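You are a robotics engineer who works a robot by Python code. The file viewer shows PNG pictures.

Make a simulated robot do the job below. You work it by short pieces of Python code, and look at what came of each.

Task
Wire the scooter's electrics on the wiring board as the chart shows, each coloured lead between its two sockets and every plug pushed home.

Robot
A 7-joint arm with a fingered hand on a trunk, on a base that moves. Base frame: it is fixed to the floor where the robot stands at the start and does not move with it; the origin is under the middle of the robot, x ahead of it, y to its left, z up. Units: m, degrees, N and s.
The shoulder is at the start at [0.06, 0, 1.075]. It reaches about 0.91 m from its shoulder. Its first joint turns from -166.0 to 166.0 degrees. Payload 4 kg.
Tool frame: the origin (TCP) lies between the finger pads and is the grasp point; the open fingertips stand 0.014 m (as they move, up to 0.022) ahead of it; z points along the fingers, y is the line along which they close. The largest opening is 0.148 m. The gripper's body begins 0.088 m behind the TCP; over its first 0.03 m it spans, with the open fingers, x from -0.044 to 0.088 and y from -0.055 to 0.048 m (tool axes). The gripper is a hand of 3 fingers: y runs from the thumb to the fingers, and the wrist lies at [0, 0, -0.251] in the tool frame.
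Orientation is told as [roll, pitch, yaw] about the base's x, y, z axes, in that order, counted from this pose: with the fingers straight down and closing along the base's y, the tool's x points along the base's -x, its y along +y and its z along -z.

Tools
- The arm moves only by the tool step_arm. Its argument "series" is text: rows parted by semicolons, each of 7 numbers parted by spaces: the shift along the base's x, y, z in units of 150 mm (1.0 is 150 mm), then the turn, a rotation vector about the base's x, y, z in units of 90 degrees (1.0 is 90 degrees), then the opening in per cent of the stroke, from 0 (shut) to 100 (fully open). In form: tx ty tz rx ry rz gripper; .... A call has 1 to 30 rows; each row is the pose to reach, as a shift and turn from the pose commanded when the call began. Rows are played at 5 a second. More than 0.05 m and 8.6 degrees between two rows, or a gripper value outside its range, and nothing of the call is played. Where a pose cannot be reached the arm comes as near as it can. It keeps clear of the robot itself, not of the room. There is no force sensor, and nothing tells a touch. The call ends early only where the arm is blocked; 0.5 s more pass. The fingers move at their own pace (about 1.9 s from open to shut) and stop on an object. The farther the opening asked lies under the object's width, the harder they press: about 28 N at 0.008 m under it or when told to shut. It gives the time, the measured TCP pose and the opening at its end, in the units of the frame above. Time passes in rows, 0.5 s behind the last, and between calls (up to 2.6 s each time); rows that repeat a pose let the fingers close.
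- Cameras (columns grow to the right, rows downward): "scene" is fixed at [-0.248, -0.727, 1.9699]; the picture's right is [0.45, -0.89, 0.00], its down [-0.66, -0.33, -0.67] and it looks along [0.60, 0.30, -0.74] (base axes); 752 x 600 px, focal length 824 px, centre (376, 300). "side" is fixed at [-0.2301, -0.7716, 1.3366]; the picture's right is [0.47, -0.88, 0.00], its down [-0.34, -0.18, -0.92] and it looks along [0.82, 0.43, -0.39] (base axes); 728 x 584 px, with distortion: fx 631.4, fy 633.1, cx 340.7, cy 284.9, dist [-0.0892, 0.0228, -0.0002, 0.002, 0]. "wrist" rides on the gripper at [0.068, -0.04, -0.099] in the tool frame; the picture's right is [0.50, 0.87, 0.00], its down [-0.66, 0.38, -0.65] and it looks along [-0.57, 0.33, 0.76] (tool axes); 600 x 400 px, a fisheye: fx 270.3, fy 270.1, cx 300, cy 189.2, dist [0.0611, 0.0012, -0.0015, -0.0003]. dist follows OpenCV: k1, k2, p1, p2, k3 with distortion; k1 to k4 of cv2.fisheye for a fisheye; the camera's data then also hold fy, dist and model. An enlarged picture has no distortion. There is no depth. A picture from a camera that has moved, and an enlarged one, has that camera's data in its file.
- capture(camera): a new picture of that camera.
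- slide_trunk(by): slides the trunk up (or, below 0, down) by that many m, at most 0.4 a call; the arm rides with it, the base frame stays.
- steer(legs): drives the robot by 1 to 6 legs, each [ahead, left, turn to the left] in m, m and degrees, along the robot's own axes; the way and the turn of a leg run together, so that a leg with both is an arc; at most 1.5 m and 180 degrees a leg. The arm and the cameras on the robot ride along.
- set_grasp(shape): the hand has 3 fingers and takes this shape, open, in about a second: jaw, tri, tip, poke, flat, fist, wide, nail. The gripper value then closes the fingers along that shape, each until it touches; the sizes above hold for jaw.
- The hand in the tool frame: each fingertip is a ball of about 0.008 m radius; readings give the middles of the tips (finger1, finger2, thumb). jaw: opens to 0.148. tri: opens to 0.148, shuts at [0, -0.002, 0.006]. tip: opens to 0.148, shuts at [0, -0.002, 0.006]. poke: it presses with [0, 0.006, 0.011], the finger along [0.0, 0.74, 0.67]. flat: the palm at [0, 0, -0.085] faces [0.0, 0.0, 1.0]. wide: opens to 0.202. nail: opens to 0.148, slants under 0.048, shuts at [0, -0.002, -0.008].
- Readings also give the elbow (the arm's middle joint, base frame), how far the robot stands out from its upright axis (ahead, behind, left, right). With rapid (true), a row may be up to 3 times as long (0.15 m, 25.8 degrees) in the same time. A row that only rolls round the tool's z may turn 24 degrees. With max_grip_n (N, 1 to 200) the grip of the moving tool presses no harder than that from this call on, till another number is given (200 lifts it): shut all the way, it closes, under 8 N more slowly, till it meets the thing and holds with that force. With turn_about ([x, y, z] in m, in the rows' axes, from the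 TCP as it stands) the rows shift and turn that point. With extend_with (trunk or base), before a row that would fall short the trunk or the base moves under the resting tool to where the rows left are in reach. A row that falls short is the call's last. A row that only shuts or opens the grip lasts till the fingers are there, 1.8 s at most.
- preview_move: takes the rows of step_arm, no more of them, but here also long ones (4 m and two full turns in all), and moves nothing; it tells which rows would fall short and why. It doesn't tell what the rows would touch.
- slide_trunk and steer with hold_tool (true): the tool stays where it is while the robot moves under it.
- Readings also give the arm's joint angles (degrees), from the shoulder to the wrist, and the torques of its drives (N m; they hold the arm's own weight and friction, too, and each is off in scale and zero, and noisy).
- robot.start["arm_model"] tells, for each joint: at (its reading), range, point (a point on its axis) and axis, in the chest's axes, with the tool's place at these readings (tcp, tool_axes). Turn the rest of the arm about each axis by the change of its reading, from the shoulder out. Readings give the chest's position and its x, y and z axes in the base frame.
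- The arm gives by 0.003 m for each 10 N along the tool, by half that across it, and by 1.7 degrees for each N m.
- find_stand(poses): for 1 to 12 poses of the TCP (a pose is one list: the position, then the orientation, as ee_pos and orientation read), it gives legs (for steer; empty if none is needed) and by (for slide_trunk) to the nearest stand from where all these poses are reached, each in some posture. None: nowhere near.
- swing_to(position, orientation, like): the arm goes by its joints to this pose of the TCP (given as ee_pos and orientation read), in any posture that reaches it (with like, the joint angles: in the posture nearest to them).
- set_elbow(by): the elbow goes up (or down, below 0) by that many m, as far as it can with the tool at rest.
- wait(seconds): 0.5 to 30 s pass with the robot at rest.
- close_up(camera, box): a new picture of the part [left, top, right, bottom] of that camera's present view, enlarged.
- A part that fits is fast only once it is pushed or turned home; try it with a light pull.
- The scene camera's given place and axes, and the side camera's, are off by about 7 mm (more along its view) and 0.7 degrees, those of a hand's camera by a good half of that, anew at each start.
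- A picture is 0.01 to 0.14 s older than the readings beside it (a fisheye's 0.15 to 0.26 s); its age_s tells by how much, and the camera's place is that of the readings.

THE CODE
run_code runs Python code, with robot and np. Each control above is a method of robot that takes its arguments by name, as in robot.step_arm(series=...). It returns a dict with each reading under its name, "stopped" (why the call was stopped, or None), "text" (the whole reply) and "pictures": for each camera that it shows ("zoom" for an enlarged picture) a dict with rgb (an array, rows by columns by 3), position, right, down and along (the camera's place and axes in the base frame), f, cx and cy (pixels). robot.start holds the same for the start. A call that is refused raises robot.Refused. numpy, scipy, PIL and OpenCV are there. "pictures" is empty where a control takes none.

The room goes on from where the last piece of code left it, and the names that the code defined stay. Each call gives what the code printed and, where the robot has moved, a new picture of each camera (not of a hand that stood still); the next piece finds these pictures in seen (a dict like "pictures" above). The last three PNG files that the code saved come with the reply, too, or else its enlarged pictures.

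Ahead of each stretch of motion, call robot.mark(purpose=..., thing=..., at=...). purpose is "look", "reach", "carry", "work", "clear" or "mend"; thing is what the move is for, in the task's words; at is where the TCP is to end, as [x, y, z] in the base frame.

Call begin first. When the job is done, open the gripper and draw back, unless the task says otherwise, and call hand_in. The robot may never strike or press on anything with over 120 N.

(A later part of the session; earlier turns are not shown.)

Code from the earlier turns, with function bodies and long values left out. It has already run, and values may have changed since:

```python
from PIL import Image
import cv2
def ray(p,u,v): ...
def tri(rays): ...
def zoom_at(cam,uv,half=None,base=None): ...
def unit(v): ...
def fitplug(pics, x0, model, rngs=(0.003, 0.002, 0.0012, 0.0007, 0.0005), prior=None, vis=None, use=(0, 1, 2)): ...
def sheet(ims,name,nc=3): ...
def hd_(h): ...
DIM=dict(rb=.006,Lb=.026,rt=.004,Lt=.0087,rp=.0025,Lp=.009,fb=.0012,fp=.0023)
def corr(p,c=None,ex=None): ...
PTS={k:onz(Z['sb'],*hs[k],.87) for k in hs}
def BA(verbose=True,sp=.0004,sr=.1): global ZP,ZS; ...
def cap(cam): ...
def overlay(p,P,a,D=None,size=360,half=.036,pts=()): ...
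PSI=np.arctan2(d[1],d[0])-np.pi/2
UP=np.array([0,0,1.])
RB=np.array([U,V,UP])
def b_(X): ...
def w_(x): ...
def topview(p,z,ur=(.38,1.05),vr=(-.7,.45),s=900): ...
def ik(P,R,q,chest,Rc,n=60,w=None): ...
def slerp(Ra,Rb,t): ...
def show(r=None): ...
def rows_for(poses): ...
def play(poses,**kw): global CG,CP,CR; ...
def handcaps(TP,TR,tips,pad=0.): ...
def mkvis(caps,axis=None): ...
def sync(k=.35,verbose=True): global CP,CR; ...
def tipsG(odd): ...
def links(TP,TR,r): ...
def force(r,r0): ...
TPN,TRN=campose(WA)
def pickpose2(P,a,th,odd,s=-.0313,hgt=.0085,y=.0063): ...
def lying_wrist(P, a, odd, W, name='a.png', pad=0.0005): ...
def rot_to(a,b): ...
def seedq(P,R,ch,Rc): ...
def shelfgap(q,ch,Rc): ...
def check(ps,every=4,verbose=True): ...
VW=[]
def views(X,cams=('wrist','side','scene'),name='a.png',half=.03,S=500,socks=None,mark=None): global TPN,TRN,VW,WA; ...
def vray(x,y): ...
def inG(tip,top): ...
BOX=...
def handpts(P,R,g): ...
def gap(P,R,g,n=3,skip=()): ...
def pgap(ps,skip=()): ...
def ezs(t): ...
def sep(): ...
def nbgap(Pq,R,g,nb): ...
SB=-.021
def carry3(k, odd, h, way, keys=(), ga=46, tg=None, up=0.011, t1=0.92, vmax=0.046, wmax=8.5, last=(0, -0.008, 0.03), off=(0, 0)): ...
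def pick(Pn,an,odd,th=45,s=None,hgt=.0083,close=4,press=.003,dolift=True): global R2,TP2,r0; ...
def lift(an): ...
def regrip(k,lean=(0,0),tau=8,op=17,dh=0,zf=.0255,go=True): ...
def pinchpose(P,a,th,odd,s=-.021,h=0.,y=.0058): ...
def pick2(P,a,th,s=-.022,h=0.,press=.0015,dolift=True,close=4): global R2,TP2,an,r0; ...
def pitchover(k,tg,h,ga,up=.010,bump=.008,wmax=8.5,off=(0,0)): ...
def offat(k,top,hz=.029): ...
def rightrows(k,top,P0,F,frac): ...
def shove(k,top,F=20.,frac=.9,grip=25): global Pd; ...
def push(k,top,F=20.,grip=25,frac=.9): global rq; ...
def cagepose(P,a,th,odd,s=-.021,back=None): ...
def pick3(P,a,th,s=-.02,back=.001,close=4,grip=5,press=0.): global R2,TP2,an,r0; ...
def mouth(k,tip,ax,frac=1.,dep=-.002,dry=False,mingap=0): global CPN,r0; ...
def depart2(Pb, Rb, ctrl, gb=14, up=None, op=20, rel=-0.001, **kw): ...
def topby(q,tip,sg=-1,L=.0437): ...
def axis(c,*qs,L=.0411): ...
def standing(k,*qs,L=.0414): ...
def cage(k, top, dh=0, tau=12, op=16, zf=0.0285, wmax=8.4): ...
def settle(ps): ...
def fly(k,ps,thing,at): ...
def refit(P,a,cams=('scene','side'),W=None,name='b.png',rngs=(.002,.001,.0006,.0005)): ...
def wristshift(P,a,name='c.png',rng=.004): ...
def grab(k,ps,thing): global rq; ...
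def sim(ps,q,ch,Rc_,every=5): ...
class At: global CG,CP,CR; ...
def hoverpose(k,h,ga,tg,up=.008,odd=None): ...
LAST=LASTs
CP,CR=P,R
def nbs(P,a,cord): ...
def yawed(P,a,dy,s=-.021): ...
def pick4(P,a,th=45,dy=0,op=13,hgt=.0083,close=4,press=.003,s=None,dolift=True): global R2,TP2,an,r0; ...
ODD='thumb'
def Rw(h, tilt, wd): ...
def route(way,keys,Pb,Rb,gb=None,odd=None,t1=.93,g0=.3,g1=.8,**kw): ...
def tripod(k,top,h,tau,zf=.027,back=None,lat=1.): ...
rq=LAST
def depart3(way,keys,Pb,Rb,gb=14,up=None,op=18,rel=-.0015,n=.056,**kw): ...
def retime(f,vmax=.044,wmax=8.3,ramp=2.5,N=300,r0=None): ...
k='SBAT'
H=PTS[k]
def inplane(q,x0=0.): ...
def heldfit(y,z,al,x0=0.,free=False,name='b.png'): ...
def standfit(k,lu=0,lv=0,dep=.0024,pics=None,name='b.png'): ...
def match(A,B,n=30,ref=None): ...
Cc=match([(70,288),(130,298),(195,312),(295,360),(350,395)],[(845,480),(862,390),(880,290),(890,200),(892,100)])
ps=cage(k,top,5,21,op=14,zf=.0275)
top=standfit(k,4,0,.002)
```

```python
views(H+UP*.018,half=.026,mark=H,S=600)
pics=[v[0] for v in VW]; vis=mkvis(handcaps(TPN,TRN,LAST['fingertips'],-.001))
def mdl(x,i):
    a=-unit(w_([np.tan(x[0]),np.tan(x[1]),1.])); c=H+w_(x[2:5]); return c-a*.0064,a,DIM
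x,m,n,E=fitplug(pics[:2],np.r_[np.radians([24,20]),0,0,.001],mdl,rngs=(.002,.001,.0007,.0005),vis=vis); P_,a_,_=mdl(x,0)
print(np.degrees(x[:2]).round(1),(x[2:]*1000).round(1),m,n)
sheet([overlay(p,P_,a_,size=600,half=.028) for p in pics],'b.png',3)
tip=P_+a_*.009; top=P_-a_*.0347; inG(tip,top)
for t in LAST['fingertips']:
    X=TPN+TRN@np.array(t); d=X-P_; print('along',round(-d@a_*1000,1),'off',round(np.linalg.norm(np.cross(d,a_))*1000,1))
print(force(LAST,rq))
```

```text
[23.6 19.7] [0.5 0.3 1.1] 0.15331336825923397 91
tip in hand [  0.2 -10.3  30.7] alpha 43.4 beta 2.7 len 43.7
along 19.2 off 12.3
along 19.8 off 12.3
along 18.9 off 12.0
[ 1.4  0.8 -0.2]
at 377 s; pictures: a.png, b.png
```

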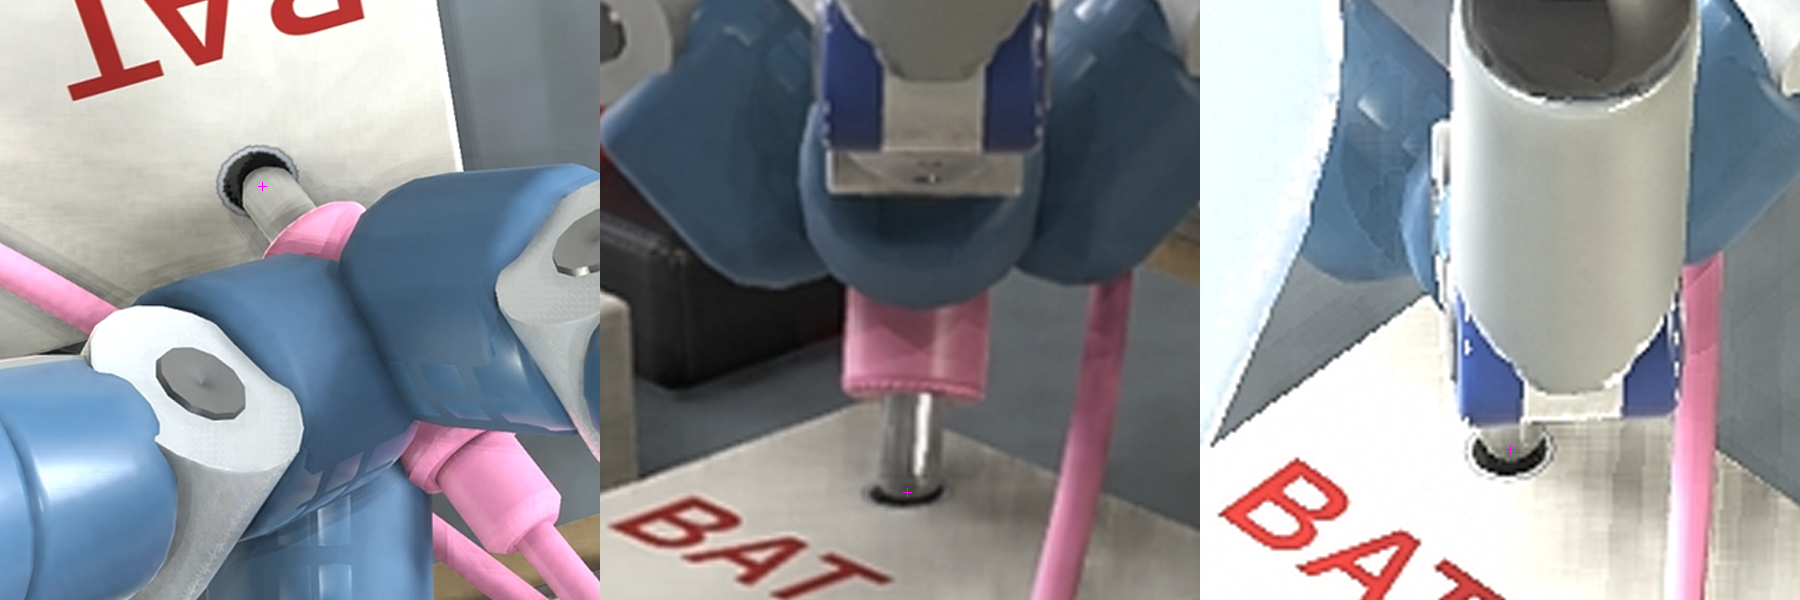

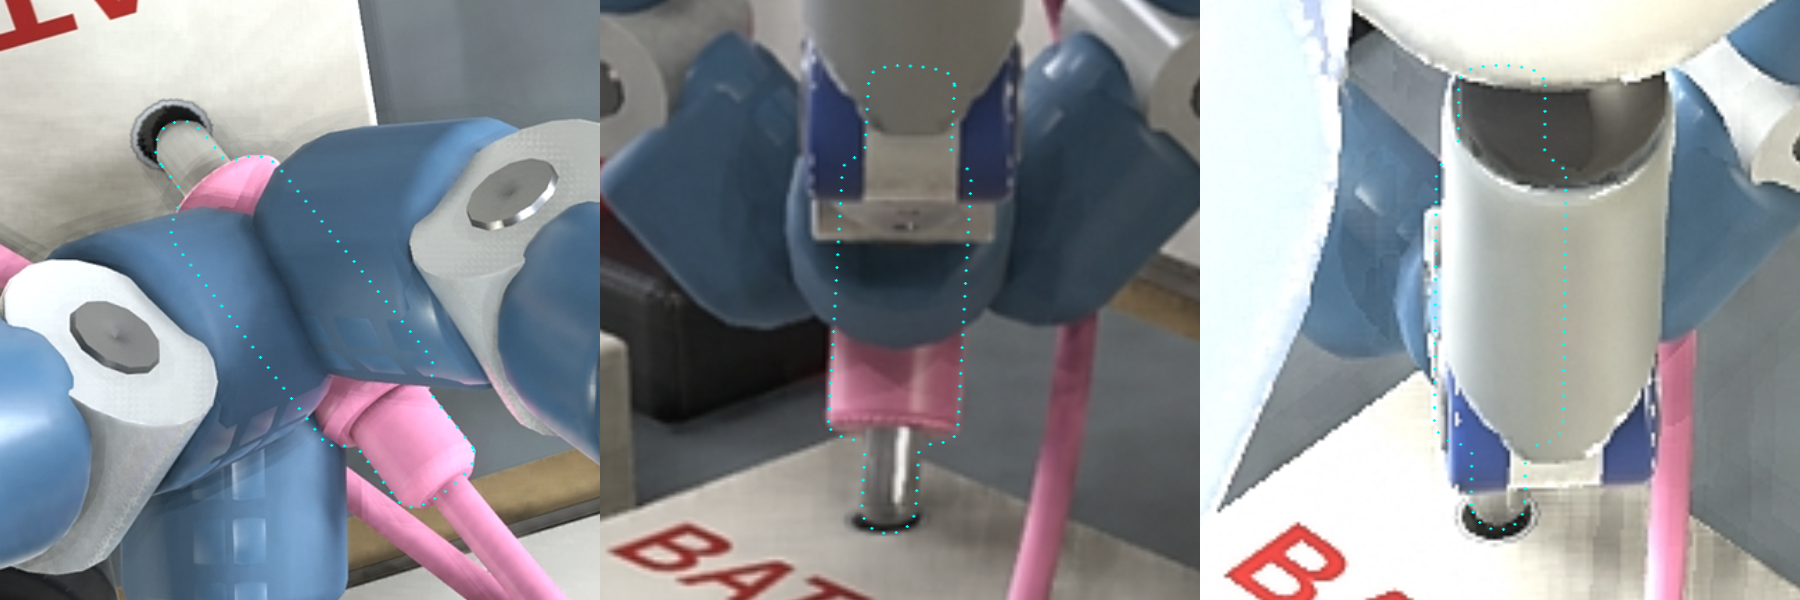

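```python
c=P_+a_*.0064; dR=rot_to(a_,-UP); P0,R0=CP.copy(),CR.copy(); tgt=H+UP*.0001
ps=[]
for t in (.12,.34,.6,.84,.97,1.):
    Ri=slerp(np.eye(3),dR,t); ps.append((c+(tgt-c)*t+Ri@(P0-c),Ri@R0,0))
pgap(ps)
robot.mark(purpose='mend',thing='stand the pink plug up in SWITCH BAT',at=ps[-1][0].tolist())
r=play(ps); print(force(r,rq),tipsG(ODD))
views(H+UP*.02,half=.03,mark=H,S=600)
def standfit2(k,lu=0,lv=0,use=(0,1),pad=-.001,name='b.png',z=.0003):
    H=PTS[k]; pics=[VW[i][0] for i in use]; vis=mkvis(handcaps(TPN,TRN,LAST['fingertips'],pad))
    def mdl(x,i):
        a=-unit(w_([np.tan(x[0]),np.tan(x[1]),1.])); c=H+w_(x[2:5]); return c-a*.0064,a,DIM
    x,m,n,E=fitplug(pics,np.r_[np.radians([lu,lv]),0,0,z],mdl,rngs=(.002,.001,.0007,.0005),vis=vis,prior=lambda x:x[2:4]/.001); P,a,_=mdl(x,0)
    print('lean',np.degrees(x[:2]).round(1),'ball centre',(x[2:]*1000).round(1),round(m,2),n)
    if name: sheet([overlay(v[0],P,a,size=550,half=.03) for v in VW],name,len(VW))
    inG(P+a*.009,P-a*.0347); print('tips along/off',[(round(-(TPN+TRN@np.array(t)-P)@a*1000,1),round(np.linalg.norm(np.cross(TPN+TRN@np.array(t)-P,a))*1000,1)) for t in LAST['fingertips']])
    return P,a,P-a*.0347
P_,a_,top=standfit2(k,0,0,use=(0,))
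```

```text
least gap ('bSW', 8) at row 4 of 6 [10, 10, 11, 10, 8, 8]
[-7.6 -8.  11.1] [[8.7, 4.1, 4.8], [-12.0, 1.9, 4.9], [0.1, -0.1, 1.4]]
lean [ 7.8 -4.5] ball centre [ 0.  -0.   1.3] 0.16 21
tip in hand [ 0.3 -9.5 30.7] alpha 45.0 beta 11.5 len 43.7
tips along/off [(np.float64(16.7), np.float64(16.3)), (np.float64(19.2), np.float64(12.3)), (np.float64(17.8), np.float64(15.0))]
at 379 s; pictures: scene, wrist, side, a.png, b.png
```

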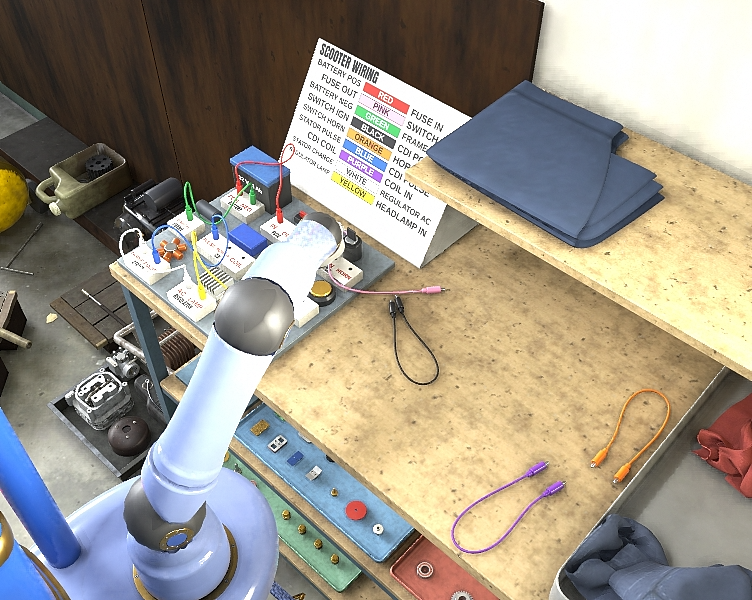

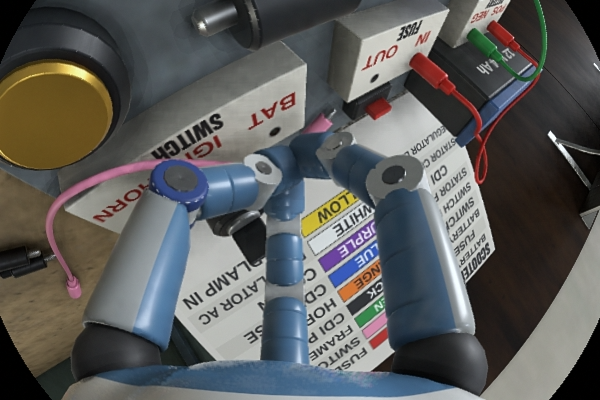

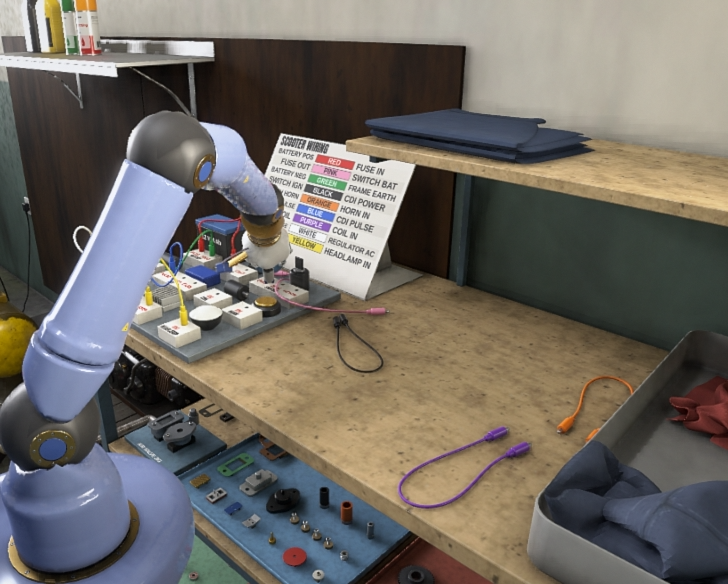

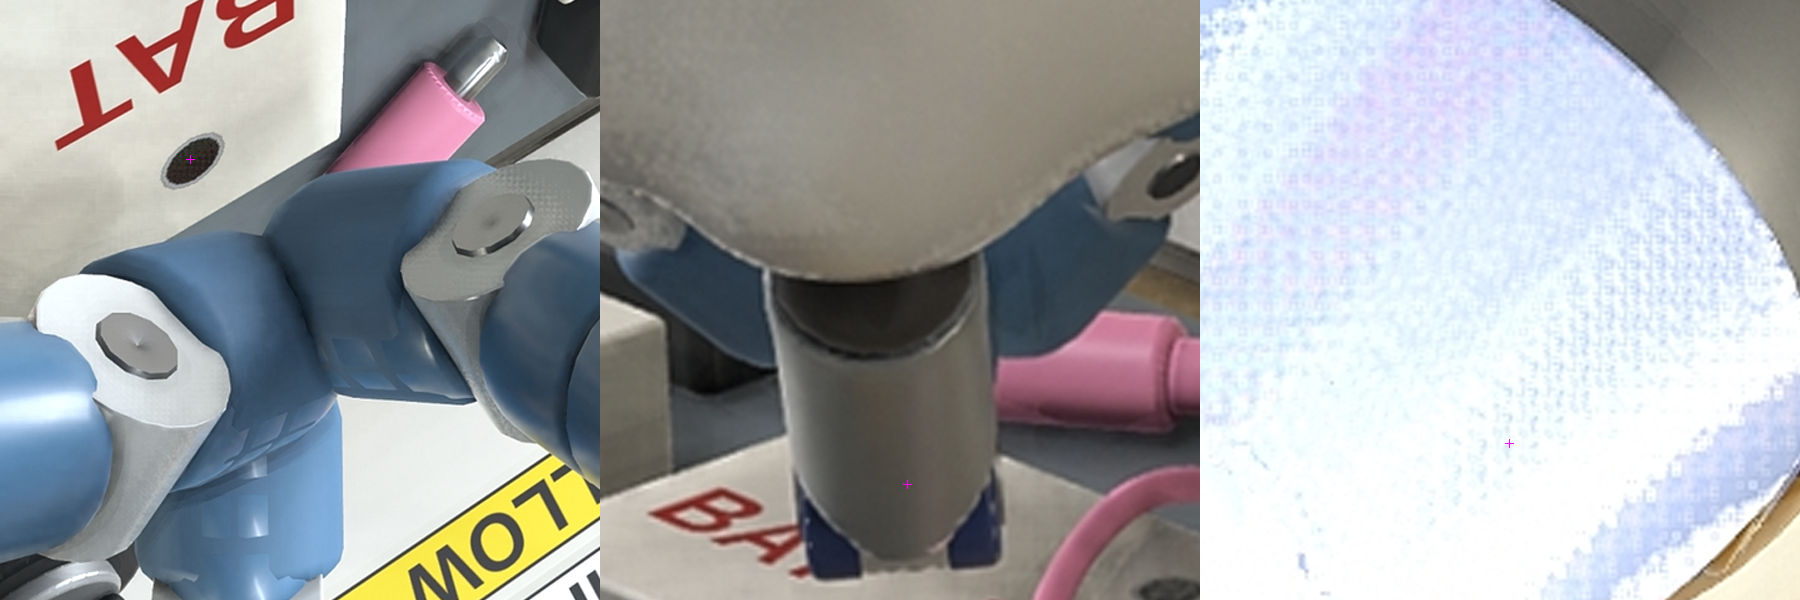

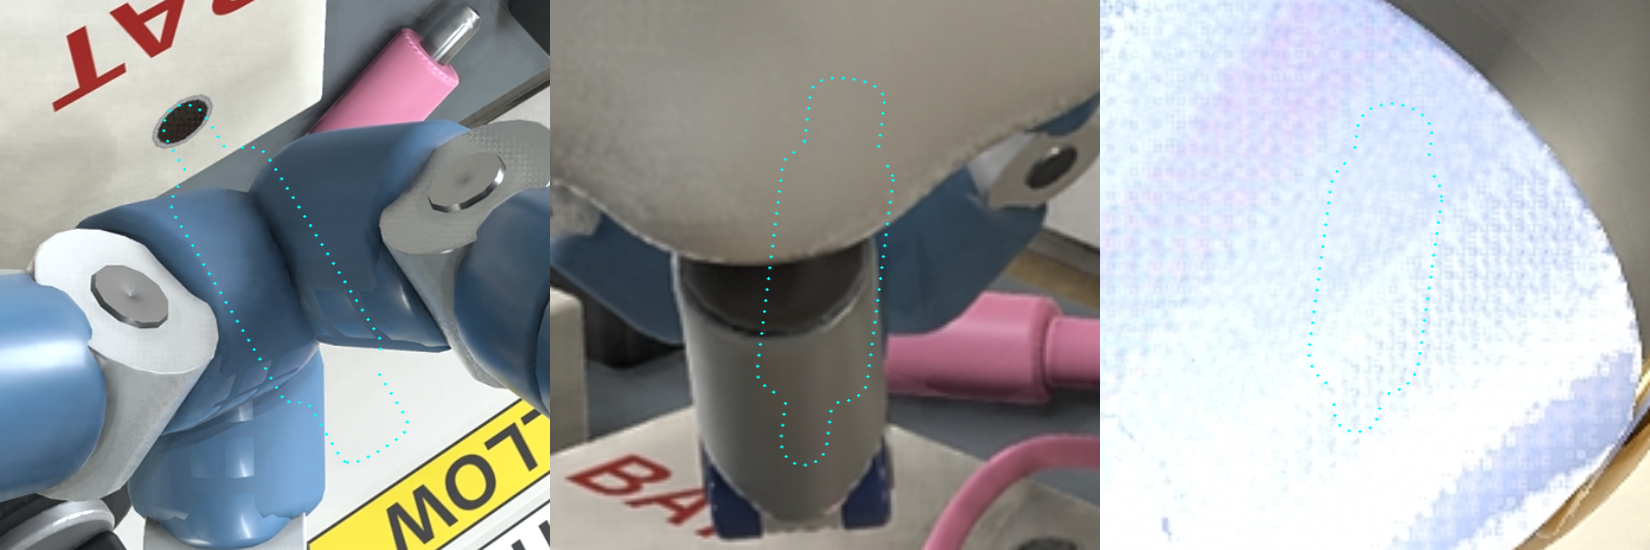

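```python
ZB=ZS-.022
o,d=vray(456,92); Pf=o+d*((ZB+.006-o[2])/d[2]); o,d=vray(497,48); Pt=o+d*((ZB+.006-o[2])/d[2]); o,d=vray(1165,376); Pe=o+d*((ZB+.006-o[2])/d[2])
print(b_(Pf),b_(Pt),b_(Pe),np.linalg.norm(Pf-Pe))
a0=unit(Pt-Pf)
views(Pf-a0*.013,half=.05,S=600)
pics=[VW[i][0] for i in (0,1)]; vis=mkvis(handcaps(TPN,TRN,LAST['fingertips'],.001))
mdl=lambda x,i:(x[:3],hd_(x[3])*np.cos(x[4])+UP*np.sin(x[4]),DIM)
x,m,n,E=fitplug(pics,np.r_[Pf,np.arctan2(a0[1],a0[0]),0],mdl,rngs=(.003,.002,.001,.0005),vis=vis); P_,a_,_=mdl(x,0)
print(b_(P_),np.degrees(x[3]-PSI),np.degrees(x[4]),m,n)
sheet([overlay(p,P_,a_,size=600,half=.04) for p in pics],'b.png',2)
z=zoom_at('side',(290,285),60); Image.fromarray(z['rgb']).save('c.png')
```

```text
[0.7858 0.1506 0.8415] [0.7806 0.1575 0.8415] [0.8019 0.1309 0.8415] 0.02551384938691431
[0.7882 0.1523 0.8394] 130.04829275006767 -1.2931963703833493 0.16731143302033183 115
at 379 s; pictures: a.png, b.png, c.png
```

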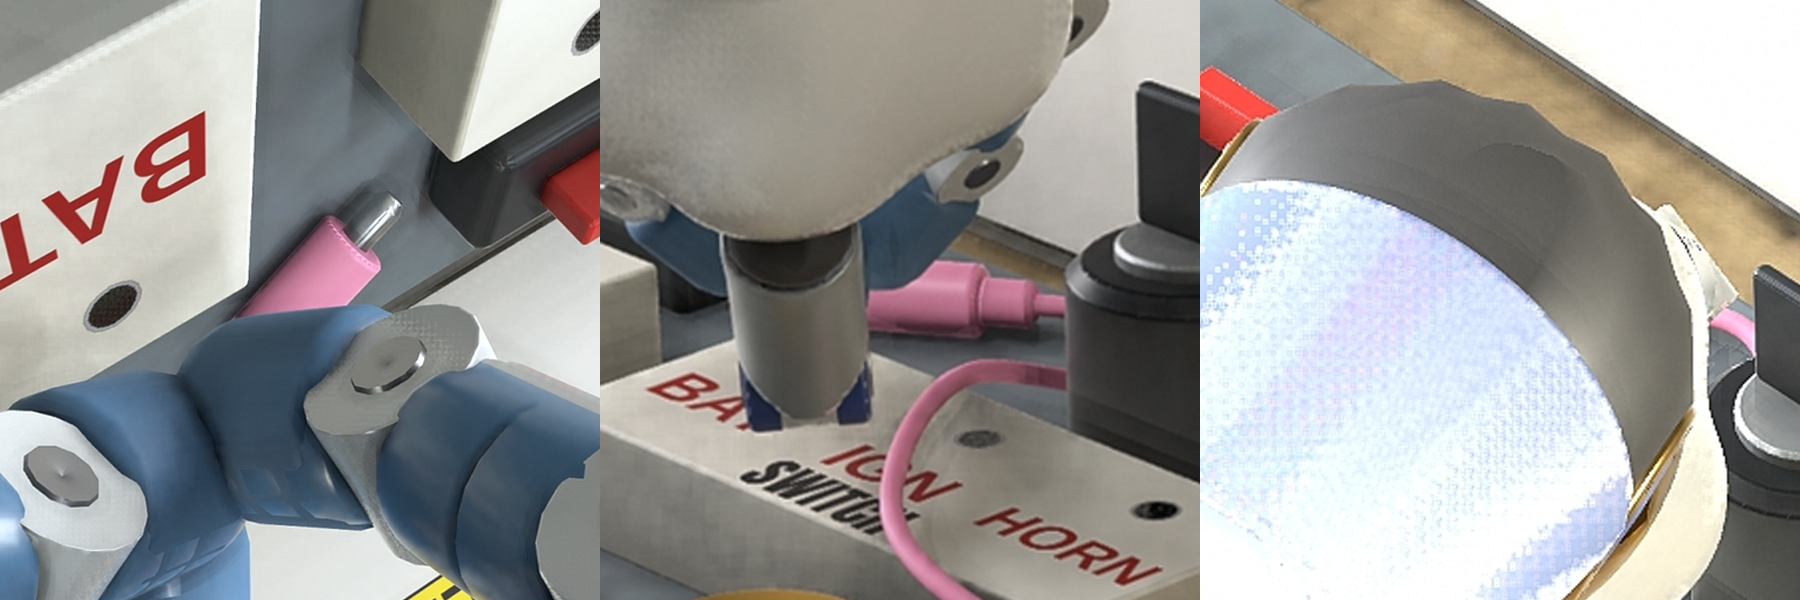

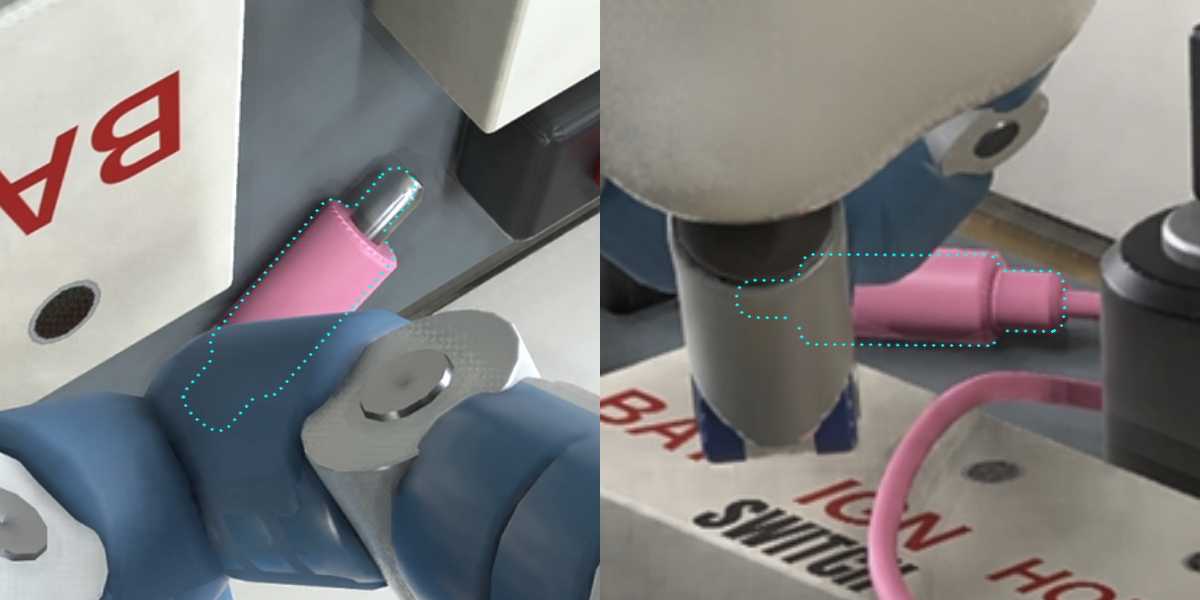

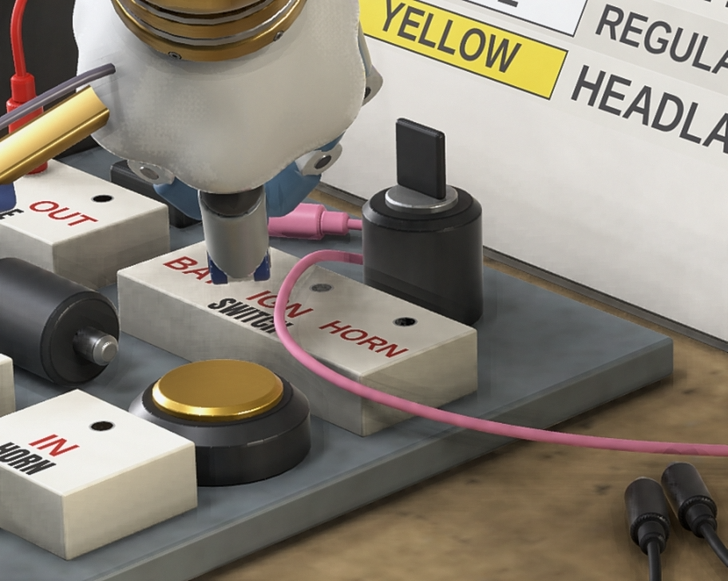

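```python
print(SB)
ps_=cap('scene'); pd_=cap('side')
ps_=ps_ if 'raw' in ps_ else corr(ps_); pd_=pd_ if 'raw' in pd_ else corr(pd_)
z1=corr(zoom_at('scene',(330,60),45)); z2=corr(zoom_at('side',(300,150),45)); z3=corr(zoom_at('scene',(410,250),45)); z4=corr(zoom_at('side',(360,285),45))
sheet([cv2.resize(z['rgb'],(500,400)) for z in (z1,z2,z3,z4)],'a.png',2)
print([z['rgb'].shape for z in (z1,z2,z3,z4)])
```

```text
-0.021
[(600, 752, 3), (581, 728, 3), (600, 752, 3), (581, 728, 3)]
at 379 s; pictures: a.png
```

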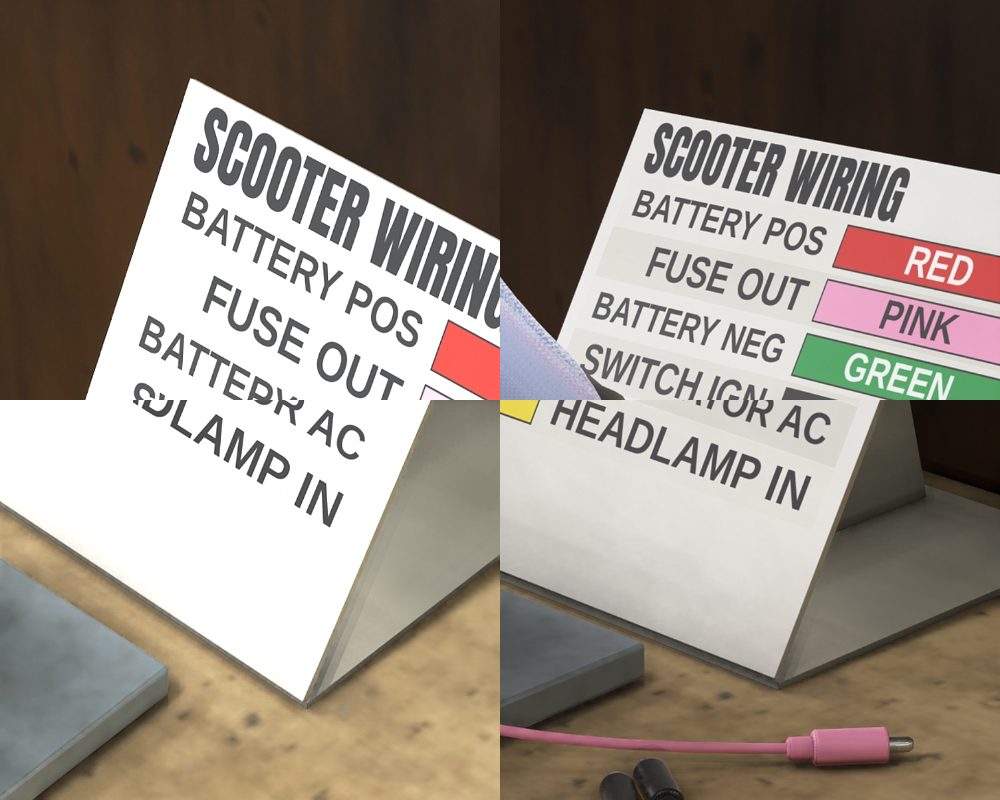

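```python
def zr(z,x,y): h,w=z['rgb'].shape[:2]; return ray(z,x*w/500,y*h/400)
A,e=tri([zr(z1,191,78),zr(z2,144,109)]); B,e2=tri([zr(z3,305,303),zr(z4,275,281)]); print(b_(A),e,b_(B),e2)
CH0=b_(B); CH1=b_(A); sl=(CH1[0]-CH0[0])/(CH1[2]-CH0[2]); print(np.degrees(np.arctan(sl)))
def chartgap(P,R,g):
    X,r=handpts(P,R,g); zz=np.clip((X[:,2]-CH0[2]+(X[:,0]-CH0[0])*sl)/(1+sl*sl),0,CH1[2]-CH0[2]); Y=np.c_[CH0[0]+zz*sl,np.clip(X[:,1],CH0[1],CH1[1]),CH0[2]+zz]
    return round(float((np.linalg.norm(X-Y,axis=1)-r).min())*1000)
PF=w_([.7862,.1508,ZB+.006]); AF=hd_(np.radians(129)+PSI)
ch=np.array(LAST['chest position']); Rc_=np.array(LAST['chest axes']).T
for th in (44,36,28):
  for dy in (0,-10,-20):
    Pq,Rq=pickpose2(*yawed(PF,AF,dy),th,ODD,s=SB,hgt=.0083)
    q,e,el=ik(Pq,Rq,seedq(Pq,Rq,ch,Rc_),ch,Rc_,80)
    print(th,dy,np.round(b_(Pq),3),gap(Pq,Rq,13,n=4,skip=('chart','board')),'chart',chartgap(Pq,Rq,13),np.round(q).astype(int),round(e,3),'shelf',round(shelfgap(q,ch,Rc_),3))
```

```text
[1.0105 0.3622 1.084 ] [0.0003512507794416926, 0.0003512507794417942] [ 0.854  -0.0562  0.8236] [0.0002692005882998199, 0.00026920058829997106]
31.00615647685792
44 0 [0.799 0.135 0.852] [('keybody', -12), ('key', -7), ('fuse', 16), ('bSW', 26)] chart 1 [-10  75  16  11  24 106  74] 0.074 shelf 0.072
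44 -10 [0.799 0.135 0.852] [('keybody', -12), ('key', -12), ('fuse', 14), ('bSW', 21)] chart 3 [ -9  75  17  11  26 100  81] 0.049 shelf 0.066
44 -20 [0.799 0.135 0.852] [('keybody', -12), ('key', -12), ('bSW', 11), ('fuse', 13)] chart 7 [-9 75 17 11 27 96 88] 0.025 shelf 0.061
36 0 [0.798 0.136 0.852] [('keybody', -12), ('key', -6), ('fuse', 14), ('bSW', 26)] chart 6 [-13  74  13  10  20 105  74] 0.067 shelf 0.071
36 -10 [0.799 0.136 0.852] [('keybody', -12), ('key', -11), ('fuse', 12), ('bSW', 20)] chart 8 [-12  73  14  11  21 100  82] 0.046 shelf 0.065
36 -20 [0.799 0.136 0.852] [('key', -12), ('keybody', -10), ('fuse', 11), ('bSW', 12)] chart 11 [-12  72  14  12  23  95  90] 0.025 shelf 0.061
28 0 [0.798 0.137 0.852] [('keybody', -12), ('key', -4), ('fuse', 11), ('bSW', 26)] chart 11 [-15  72  11  10  16 103  74] 0.059 shelf 0.078
28 -10 [0.798 0.137 0.852] [('keybody', -10), ('key', -6), ('fuse', 9), ('bSW', 19)] chart 12 [-15  72  11  11  17  99  83] 0.043 shelf 0.073
28 -20 [0.798 0.137 0.852] [('key', -5), ('keybody', -3), ('fuse', 8), ('bSW', 12)] chart 15 [-15  71  11  12  18  96  92] 0.027 shelf 0.07
at 379 s; pictures: none, as the robot has not moved
```

```python
print([k_ for k_ in LAST.keys()])
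def jawpose(P,a,tau,s=-.014,dy=0,hgt=.008,wd=None,side=90):
    hd=np.degrees(np.arctan2(a[1],a[0])-PSI)+side+dy; R=Rw(hd,tau,hd if wd is None else wd)
    M=P+a*s; Pq=M-R@np.array([0,-.003,.0055]); th=Pq+R@np.array([0,-.014,.0055]); Pq[2]+=(P[2]-.006+hgt)-th[2]
    return Pq,R
for tau in (8,10,12):
  for s in (-.013,-.017):
    for dy in (0,-12,12):
        Pq,Rq=jawpose(PF,AF,tau,s,dy)
        q,e,el=ik(Pq,Rq,seedq(Pq,Rq,ch,Rc_),ch,Rc_,80)
        print(tau,s,dy,np.round(b_(Pq),3),gap(Pq,Rq,12,n=4,skip=('chart','board')),'chart',chartgap(Pq,Rq,12),np.round(q).astype(int),round(e,3))
z=corr(zoom_at('scene',(390,320),130)); Image.fromarray(topview(z,ZP,(.45,1.0),(-.4,.1),1600)).save('a.png')
```

```text
['stopped', 'text', 'time_s', 'ee_pos', 'orientation', 'opening', 'shape', 'fingertips', 'joint angles', 'joint torques', 'elbow', "joints allow a turn about the tool's z of", 'trunk travel left (down, up)', 'robot x, y, heading', 'stands out', 'chest position', 'chest axes', 'pictures']
8 -0.013 0 [0.796 0.142 0.851] [('fuse', -10), ('bSW', 7), ('bFUSE', 25), ('keybody', 27)] chart 32 [-25  66   0  16   2  90 -13] 0.008
8 -0.013 -12 [0.796 0.142 0.851] [('fuse', -6), ('bSW', 5), ('bFUSE', 18), ('keybody', 38)] chart 35 [-26  64   0  20   0  87  -1] 0.007
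8 -0.013 12 [0.796 0.142 0.851] [('fuse', -10), ('bSW', 12), ('keybody', 17), ('bFUSE', 22)] chart 30 [-25  70   1   8   2  94 -25] 0.01
8 -0.017 0 [0.799 0.139 0.851] [('fuse', -9), ('bSW', 9), ('keybody', 24), ('bFUSE', 29)] chart 30 [-25  70   0   8   2  94 -14] 0.009
8 -0.017 -12 [0.799 0.139 0.851] [('fuse', -4), ('bSW', 6), ('bFUSE', 22), ('keybody', 34)] chart 32 [-26  64   0  19   0  88  -1] 0.008
8 -0.017 12 [0.798 0.139 0.851] [('fuse', -8), ('keybody', 13), ('bSW', 14), ('key', 20)] chart 28 [-24  72   1   4   3  96 -26] 0.01
10 -0.013 0 [0.796 0.142 0.851] [('fuse', -9), ('bSW', 6), ('bFUSE', 25), ('keybody', 27)] chart 33 [-25  66   1  16   2  88 -13] 0.0
10 -0.013 -12 [0.796 0.142 0.851] [('fuse', -6), ('bSW', 4), ('bFUSE', 18), ('keybody', 38)] chart 36 [-26  64   0  19   0  86  -1] 0.0
10 -0.013 12 [0.796 0.142 0.851] [('fuse', -9), ('bSW', 11), ('keybody', 16), ('bFUSE', 22)] chart 31 [-24  68   1  13   3  90 -26] 0.002
10 -0.017 0 [0.798 0.139 0.851] [('fuse', -8), ('bSW', 8), ('keybody', 23), ('bFUSE', 29)] chart 31 [-25  67   1  14   2  89 -14] 0.001
10 -0.017 -12 [0.799 0.138 0.851] [('fuse', -4), ('bSW', 5), ('bFUSE', 22), ('keybody', 34)] chart 33 [-26  66   0  16   0  88  -1] 0.0
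10 -0.017 12 [0.798 0.139 0.851] [('fuse', -7), ('keybody', 12), ('bSW', 13), ('key', 19)] chart 29 [-24  69   1  10   3  92 -26] 0.003
12 -0.013 0 [0.796 0.142 0.852] [('fuse', -9), ('bSW', 5), ('bFUSE', 25), ('keybody', 27)] chart 34 [-25  59   1  31   2  79 -14] 0.0
12 -0.013 -12 [0.796 0.142 0.852] [('fuse', -7), ('bSW', 3), ('bFUSE', 18), ('keybody', 38)] chart 37 [-26  58   0  32   0  78  -1] 0.0
12 -0.013 12 [0.796 0.142 0.852] [('fuse', -8), ('bSW', 10), ('keybody', 15), ('bFUSE', 21)] chart 32 [-24  61   2  27   3  82 -27] 0.0
12 -0.017 0 [0.798 0.139 0.852] [('fuse', -7), ('bSW', 7), ('keybody', 23), ('bFUSE', 29)] chart 31 [-24  59   1  30   2  79 -14] 0.0
12 -0.017 -12 [0.798 0.138 0.852] [('fuse', -4), ('bSW', 3), ('bFUSE', 22), ('keybody', 34)] chart 34 [-26  58   0  31   0  78  -1] 0.0
12 -0.017 12 [0.798 0.139 0.852] [('fuse', -6), ('keybody', 11), ('bSW', 12), ('key', 19)] chart 30 [-23  61   2  25   3  83 -27] 0.0
at 379 s; pictures: a.png
```

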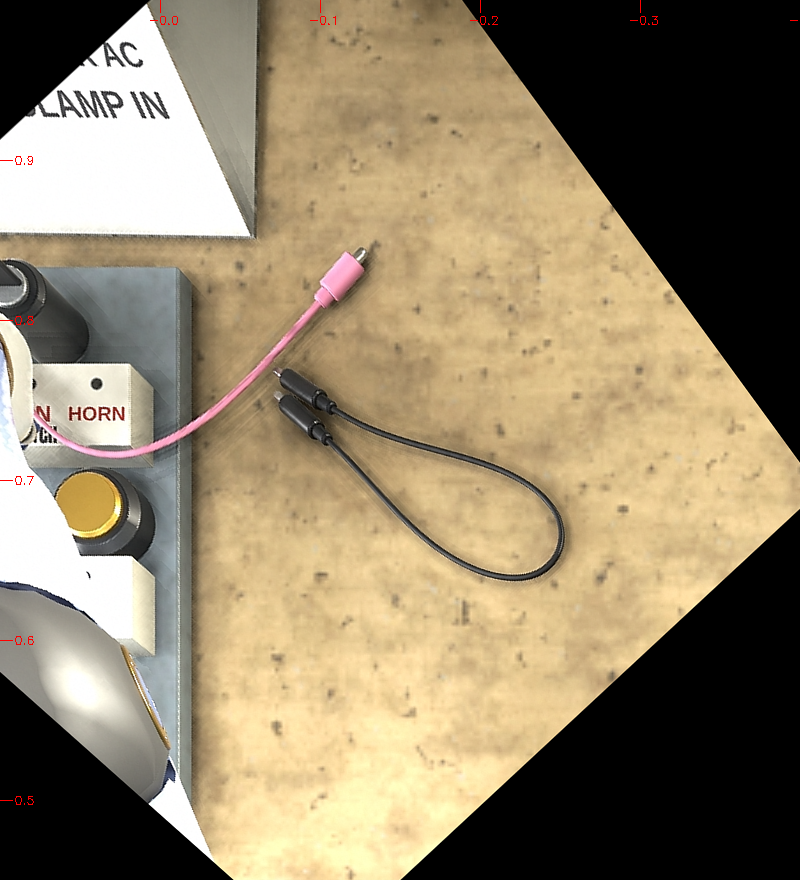

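```python
views(w_([.783,.18,ZB+.012]),cams=('wrist','side'),half=.04,S=700)
for tau in (12,):
  for s in (-.019,-.022):
    for dy in (0,-8,-16):
      for wd in (None,230):
        Pq,Rq=jawpose(PF,AF,tau,s,dy,wd=wd)
        q,e,el=ik(Pq,Rq,seedq(Pq,Rq,ch,Rc_),ch,Rc_,80)
        print(tau,s,dy,wd,np.round(b_(Pq),3),gap(Pq,Rq,11,n=3,skip=('chart','board')),np.round(q).astype(int),round(e,3),np.round((links(Pq,Rq,.0135)[:,0,2]-ZB)*1000,1))
print(LAST['shape'],LAST['trunk travel left (down, up)'],LAST['stands out'])
```

```text
12 -0.019 0 None [0.8   0.137 0.852] [('fuse', -6), ('bSW', 8), ('keybody', 21)] [-24  59   1  29   2  80 -14] 0.0 [11.8 11.8  7.6]
12 -0.019 0 230 [0.8   0.137 0.852] [('fuse', -5), ('bSW', 9), ('keybody', 19)] [-23  62   2  25   3  83 -15] 0.0 [12.2 11.3  7.6]
12 -0.019 -8 None [0.8   0.137 0.852] [('fuse', -5), ('bSW', 6), ('bFUSE', 26)] [-25  59   0  31   1  79  -6] 0.0 [11.8 11.8  7.6]
12 -0.019 -8 230 [0.8   0.137 0.852] [('fuse', -3), ('bSW', 7), ('keybody', 26)] [-23  62   2  25   3  83  -7] 0.0 [12.4 10.8  7.6]
12 -0.019 -16 None [0.8   0.137 0.852] [('fuse', -1), ('bSW', 4), ('bFUSE', 22)] [-26  59   0  31   0  78   3] 0.0 [11.8 11.8  7.6]
12 -0.019 -16 230 [0.8   0.136 0.851] [('fuse', 2), ('bSW', 5), ('bFUSE', 24)] [-23  62   2  25   3  83   1] 0.0 [12.5 10.3  7.6]
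12 -0.022 0 None [0.801 0.135 0.852] [('fuse', -5), ('bSW', 9), ('keybody', 18)] [-24  60   1  29   2  80 -15] 0.0 [11.8 11.8  7.6]
12 -0.022 0 230 [0.802 0.135 0.852] [('fuse', -3), ('bSW', 10), ('keybody', 16)] [-23  62   2  24   3  83 -15] 0.0 [12.2 11.3  7.6]
12 -0.022 -8 None [0.802 0.135 0.852] [('fuse', -2), ('bSW', 7), ('keybody', 25)] [-25  59   1  30   1  79  -6] 0.0 [11.8 11.8  7.6]
12 -0.022 -8 230 [0.802 0.134 0.852] [('fuse', -1), ('bSW', 8), ('keybody', 23)] [-23  62   2  23   3  83  -7] 0.0 [12.4 10.8  7.6]
12 -0.022 -16 None [0.802 0.134 0.852] [('fuse', 2), ('bSW', 5), ('bFUSE', 24)] [-26  59   0  30   0  79   3] 0.0 [11.8 11.8  7.6]
12 -0.022 -16 230 [0.802 0.134 0.851] [('fuse', 4), ('bSW', 7), ('bFUSE', 27)] [-23  62   2  23   3  83   1] 0.0 [12.5 10.3  7.6]
jaw [-0.349, 0.241] [0.638, 0.335, 0.331, 0.328]
at 379 s; pictures: a.png
```

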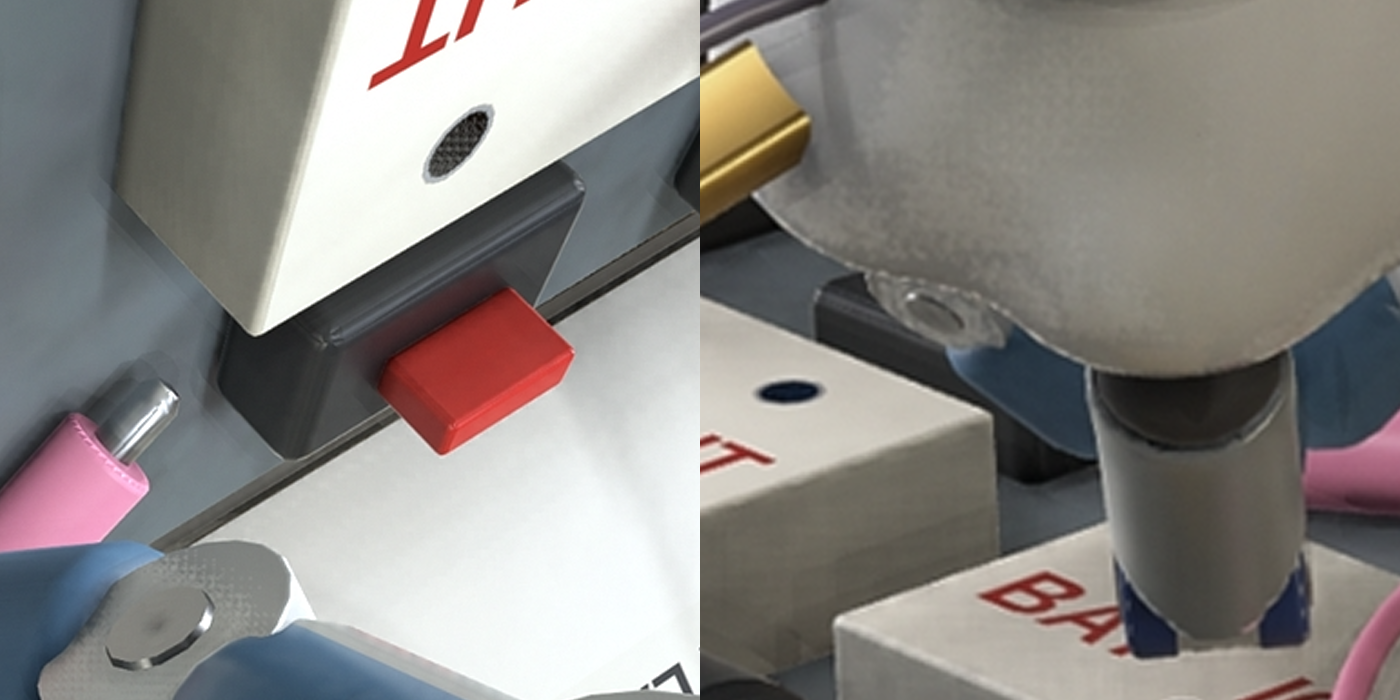

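```python
def onZ(q,z): o,d=vray(*q); return o+d*((z-o[2])/d[2])
c1=onZ((218,388),ZB); c2=onZ((290,463),ZB); print(b_(c1),b_(c2))
def above(q,X):
    o,d=vray(*q); zs=np.linspace(X[2],X[2]+.04,401); e=[np.linalg.norm(np.cross(np.r_[X[:2],z]-o,d)) for z in zs]; j=int(np.argmin(e)); print('height',round((zs[j]-ZB)*1000,1),'miss',round(e[j]*1000,1)); return zs[j]
zt=above((322,340),c1)
r1=onZ((378,378),zt); print(b_(r1),b_(onZ((578,178),zt))); zr_=above((392,358),r1); print([np.round(b_(onZ(q,zr_)),4) for q in ((392,358),(457,428),(572,345),(512,288))])
```

```text
[0.7974 0.1732 0.8355] [0.8277 0.1925 0.8355]
height 5.4 miss 12.4
[0.8073 0.1976 0.8409] [0.7881 0.2238 0.8409]
height 5.4 miss 2.9
[array([0.8044, 0.1991, 0.8409]), array([0.8364, 0.2224, 0.8409]), array([0.8327, 0.2438, 0.8409]), array([0.8052, 0.2201, 0.8409])]
at 379 s; pictures: none, as the robot has not moved
```

```python
zt=above((292,463),c1); print([np.round(b_(onZ(q,zt)),4) for q in ((322,340),(578,178),(378,378))])
r1=onZ((378,380),zt); zr_=above((443,453),onZ((378,380),zt)); print([np.round(b_(onZ(q,zr_)),4) for q in ((443,453),(457,428),(572,345),(575,365))])
```

```text
height 13.8 miss 0.4
[array([0.7738, 0.1718, 0.8493]), array([0.772 , 0.2084, 0.8493]), array([0.7894, 0.1847, 0.8493])]
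height 25.9 miss 0.4
[array([0.7902, 0.1846, 0.8614]), array([0.786 , 0.1851, 0.8614]), array([0.7831, 0.2016, 0.8614]), array([0.7888, 0.2047, 0.8614])]
at 379 s; pictures: none, as the robot has not moved
```

```python
BOX['fuse']=(.771,.797,.171,.209,-.008); BOX['fusered']=(.779,.791,.181,.203,.004)
BOX['chart']=(.90,1.03,-.056,.37,.2)
for dy in (-4,-8,-12):
    Pq,Rq=jawpose(PF,AF,11.5,-.0185,dy,wd=212)
    q,e,el=ik(Pq,Rq,seedq(Pq,Rq,ch,Rc_),ch,Rc_,80); print(dy,gap(Pq,Rq,20,n=4,skip=('chart','board')),chartgap(Pq,Rq,20),np.round(q).astype(int),round(e,4),nbgap(Pq,Rq,20,nbs(PF,AF,(.815,.10))))
Pq,Rq=jawpose(PF,AF,11.5,-.0185,-8,wd=212)
Pb=Pq+UP*.024-hd_(np.radians(32)+PSI)*.003
ps=settle(route([b_(CP)+[.008,.006,.016],b_(Pb)+[-.02,-.015,.022]],[],Pb,Rq,gb=20,g0=.15,g1=.8,t1=.95))
check(ps,2); pgap(ps)
r=robot.preview_move(series=rows_for(ps+[(Pq,Rq,20)])); print(r['text'][:400])
```

```text
-4 [('fusered', -5), ('fuse', -3), ('bSW', 3), ('keybody', 25)] 28 [-25  60   1  28   1  80 -10] 0.0001 ([2.8, 3.1, 5.3], 14.0)
-8 [('fusered', -2), ('fuse', -2), ('bSW', 2), ('bFUSE', 26)] 29 [-25  60   1  28   1  80  -6] 0.0001 ([4.1, 2.1, 4.3], 14.0)
-12 [('fuse', -1), ('fusered', 0), ('bSW', 1), ('bFUSE', 24)] 30 [-25  60   1  28   1  80  -2] 0.0001 ([4.8, 1.1, 3.3], 14.0)
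   1 [ 12  26  38  97   4  28 -33] [0.731 0.089 0.894] 0.098
   3 [ -5  32  25  75  -6  51 -13] [0.749 0.101 0.906] 0.098
   5 [-18  51  18  40 -13  78  -2] [0.782 0.124 0.894] 0.124
   7 [-22  61  17  22 -14  86  -3] [0.797 0.136 0.876] 0.134
   8 [-22  62  17  21 -14  86  -3] [0.797 0.136 0.876] 0.134
rows 9 ik err 0.0001 shelf gap 0.092 joint margin 19 lowest [49, 55, 64, 66, 63, 54, 41, 36, 36]
least gap ('bSW', 10) at row 0 of 9 [10, 14, 16, 17, 22, 22, 19, 15, 15]
every row is in reach
fingertips at the last pose, as now bent (base frame): [[0.81, -0.077, 0.846], [0.813, -0.096, 0.847], [0.806, -0.087, 0.848]]
at 379 s; pictures: scene, wrist, side
```

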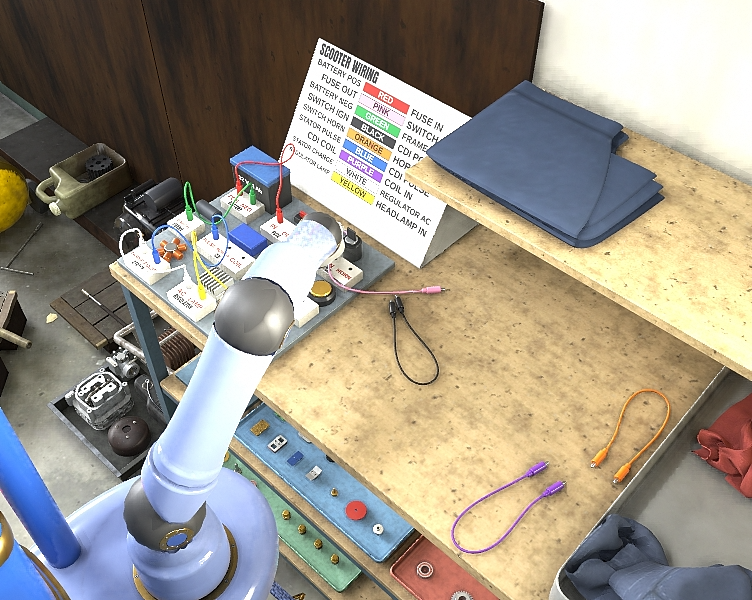

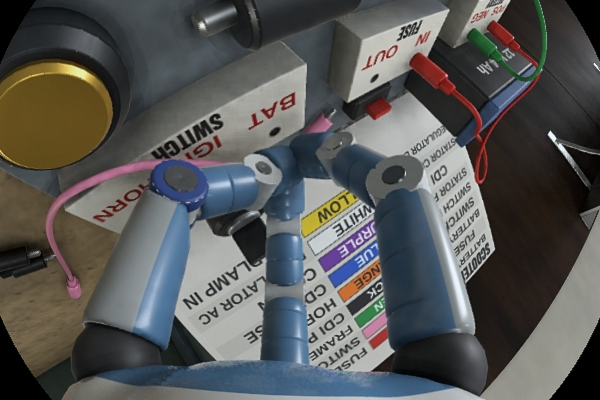

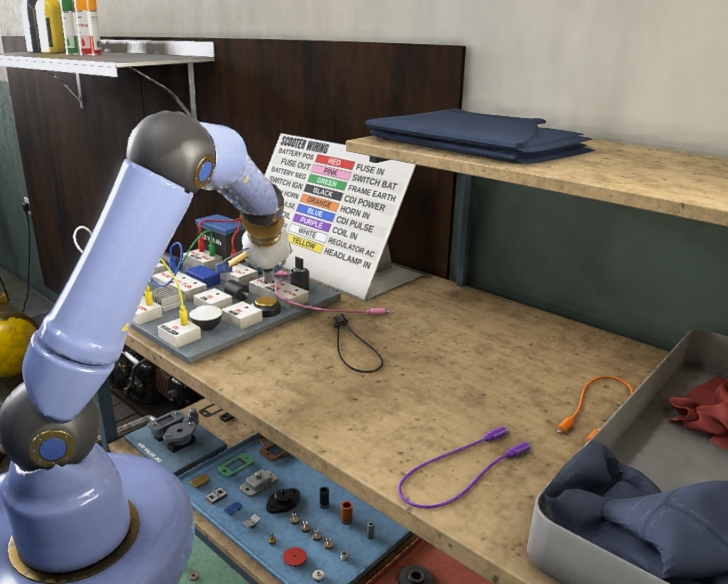

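```python
Pq,Rq=jawpose(PF,AF,11.5,-.0195,-12,wd=212)
Pb=Pq+UP*.022-hd_(np.radians(32)+PSI)*.003
ps=settle(route([b_(CP)+[.008,.006,.016],b_(Pb)+[-.02,-.015,.022]],[],Pb,Rq,gb=18,g0=.15,g1=.7,t1=.95))
robot.mark(purpose='mend',thing='reach for the fallen pink plug',at=Pq.tolist())
r=play(ps,max_grip_n=5); show(); W=sync()
Pn,an_=lying_wrist(PF,AF,ODD,W,name='b.png')
views(PF-AF*.013,half=.05)
```

```text
t 381.1 tcp(b) [0.7965 0.1356 0.8743] ori [11.5, 0.9, -79.0] open 0.0269 q [-21.7, 60.7, 16.4, 23.8, -13.7, 84.7, 1.6] elbow [ 0.4711 -0.0352  1.0481] chest [ 0.1255 -0.1586  0.9132]
tips [ 17.9   9.    6.  -17.7  10.2   6.3  -0.3 -21.2   6.6] tau [0.33, -29.69, 1.0, -4.96, 0.08, -0.2, -0.08]
err mm [-1.4  0.8  0.7] deg [ 0.02 -0.06 -0.1 ]
wrist sees it off by [4.4 0.4 0. ] turn -5.7 0.07 82
at 381 s; pictures: scene, wrist, side, b.png, a.png
```

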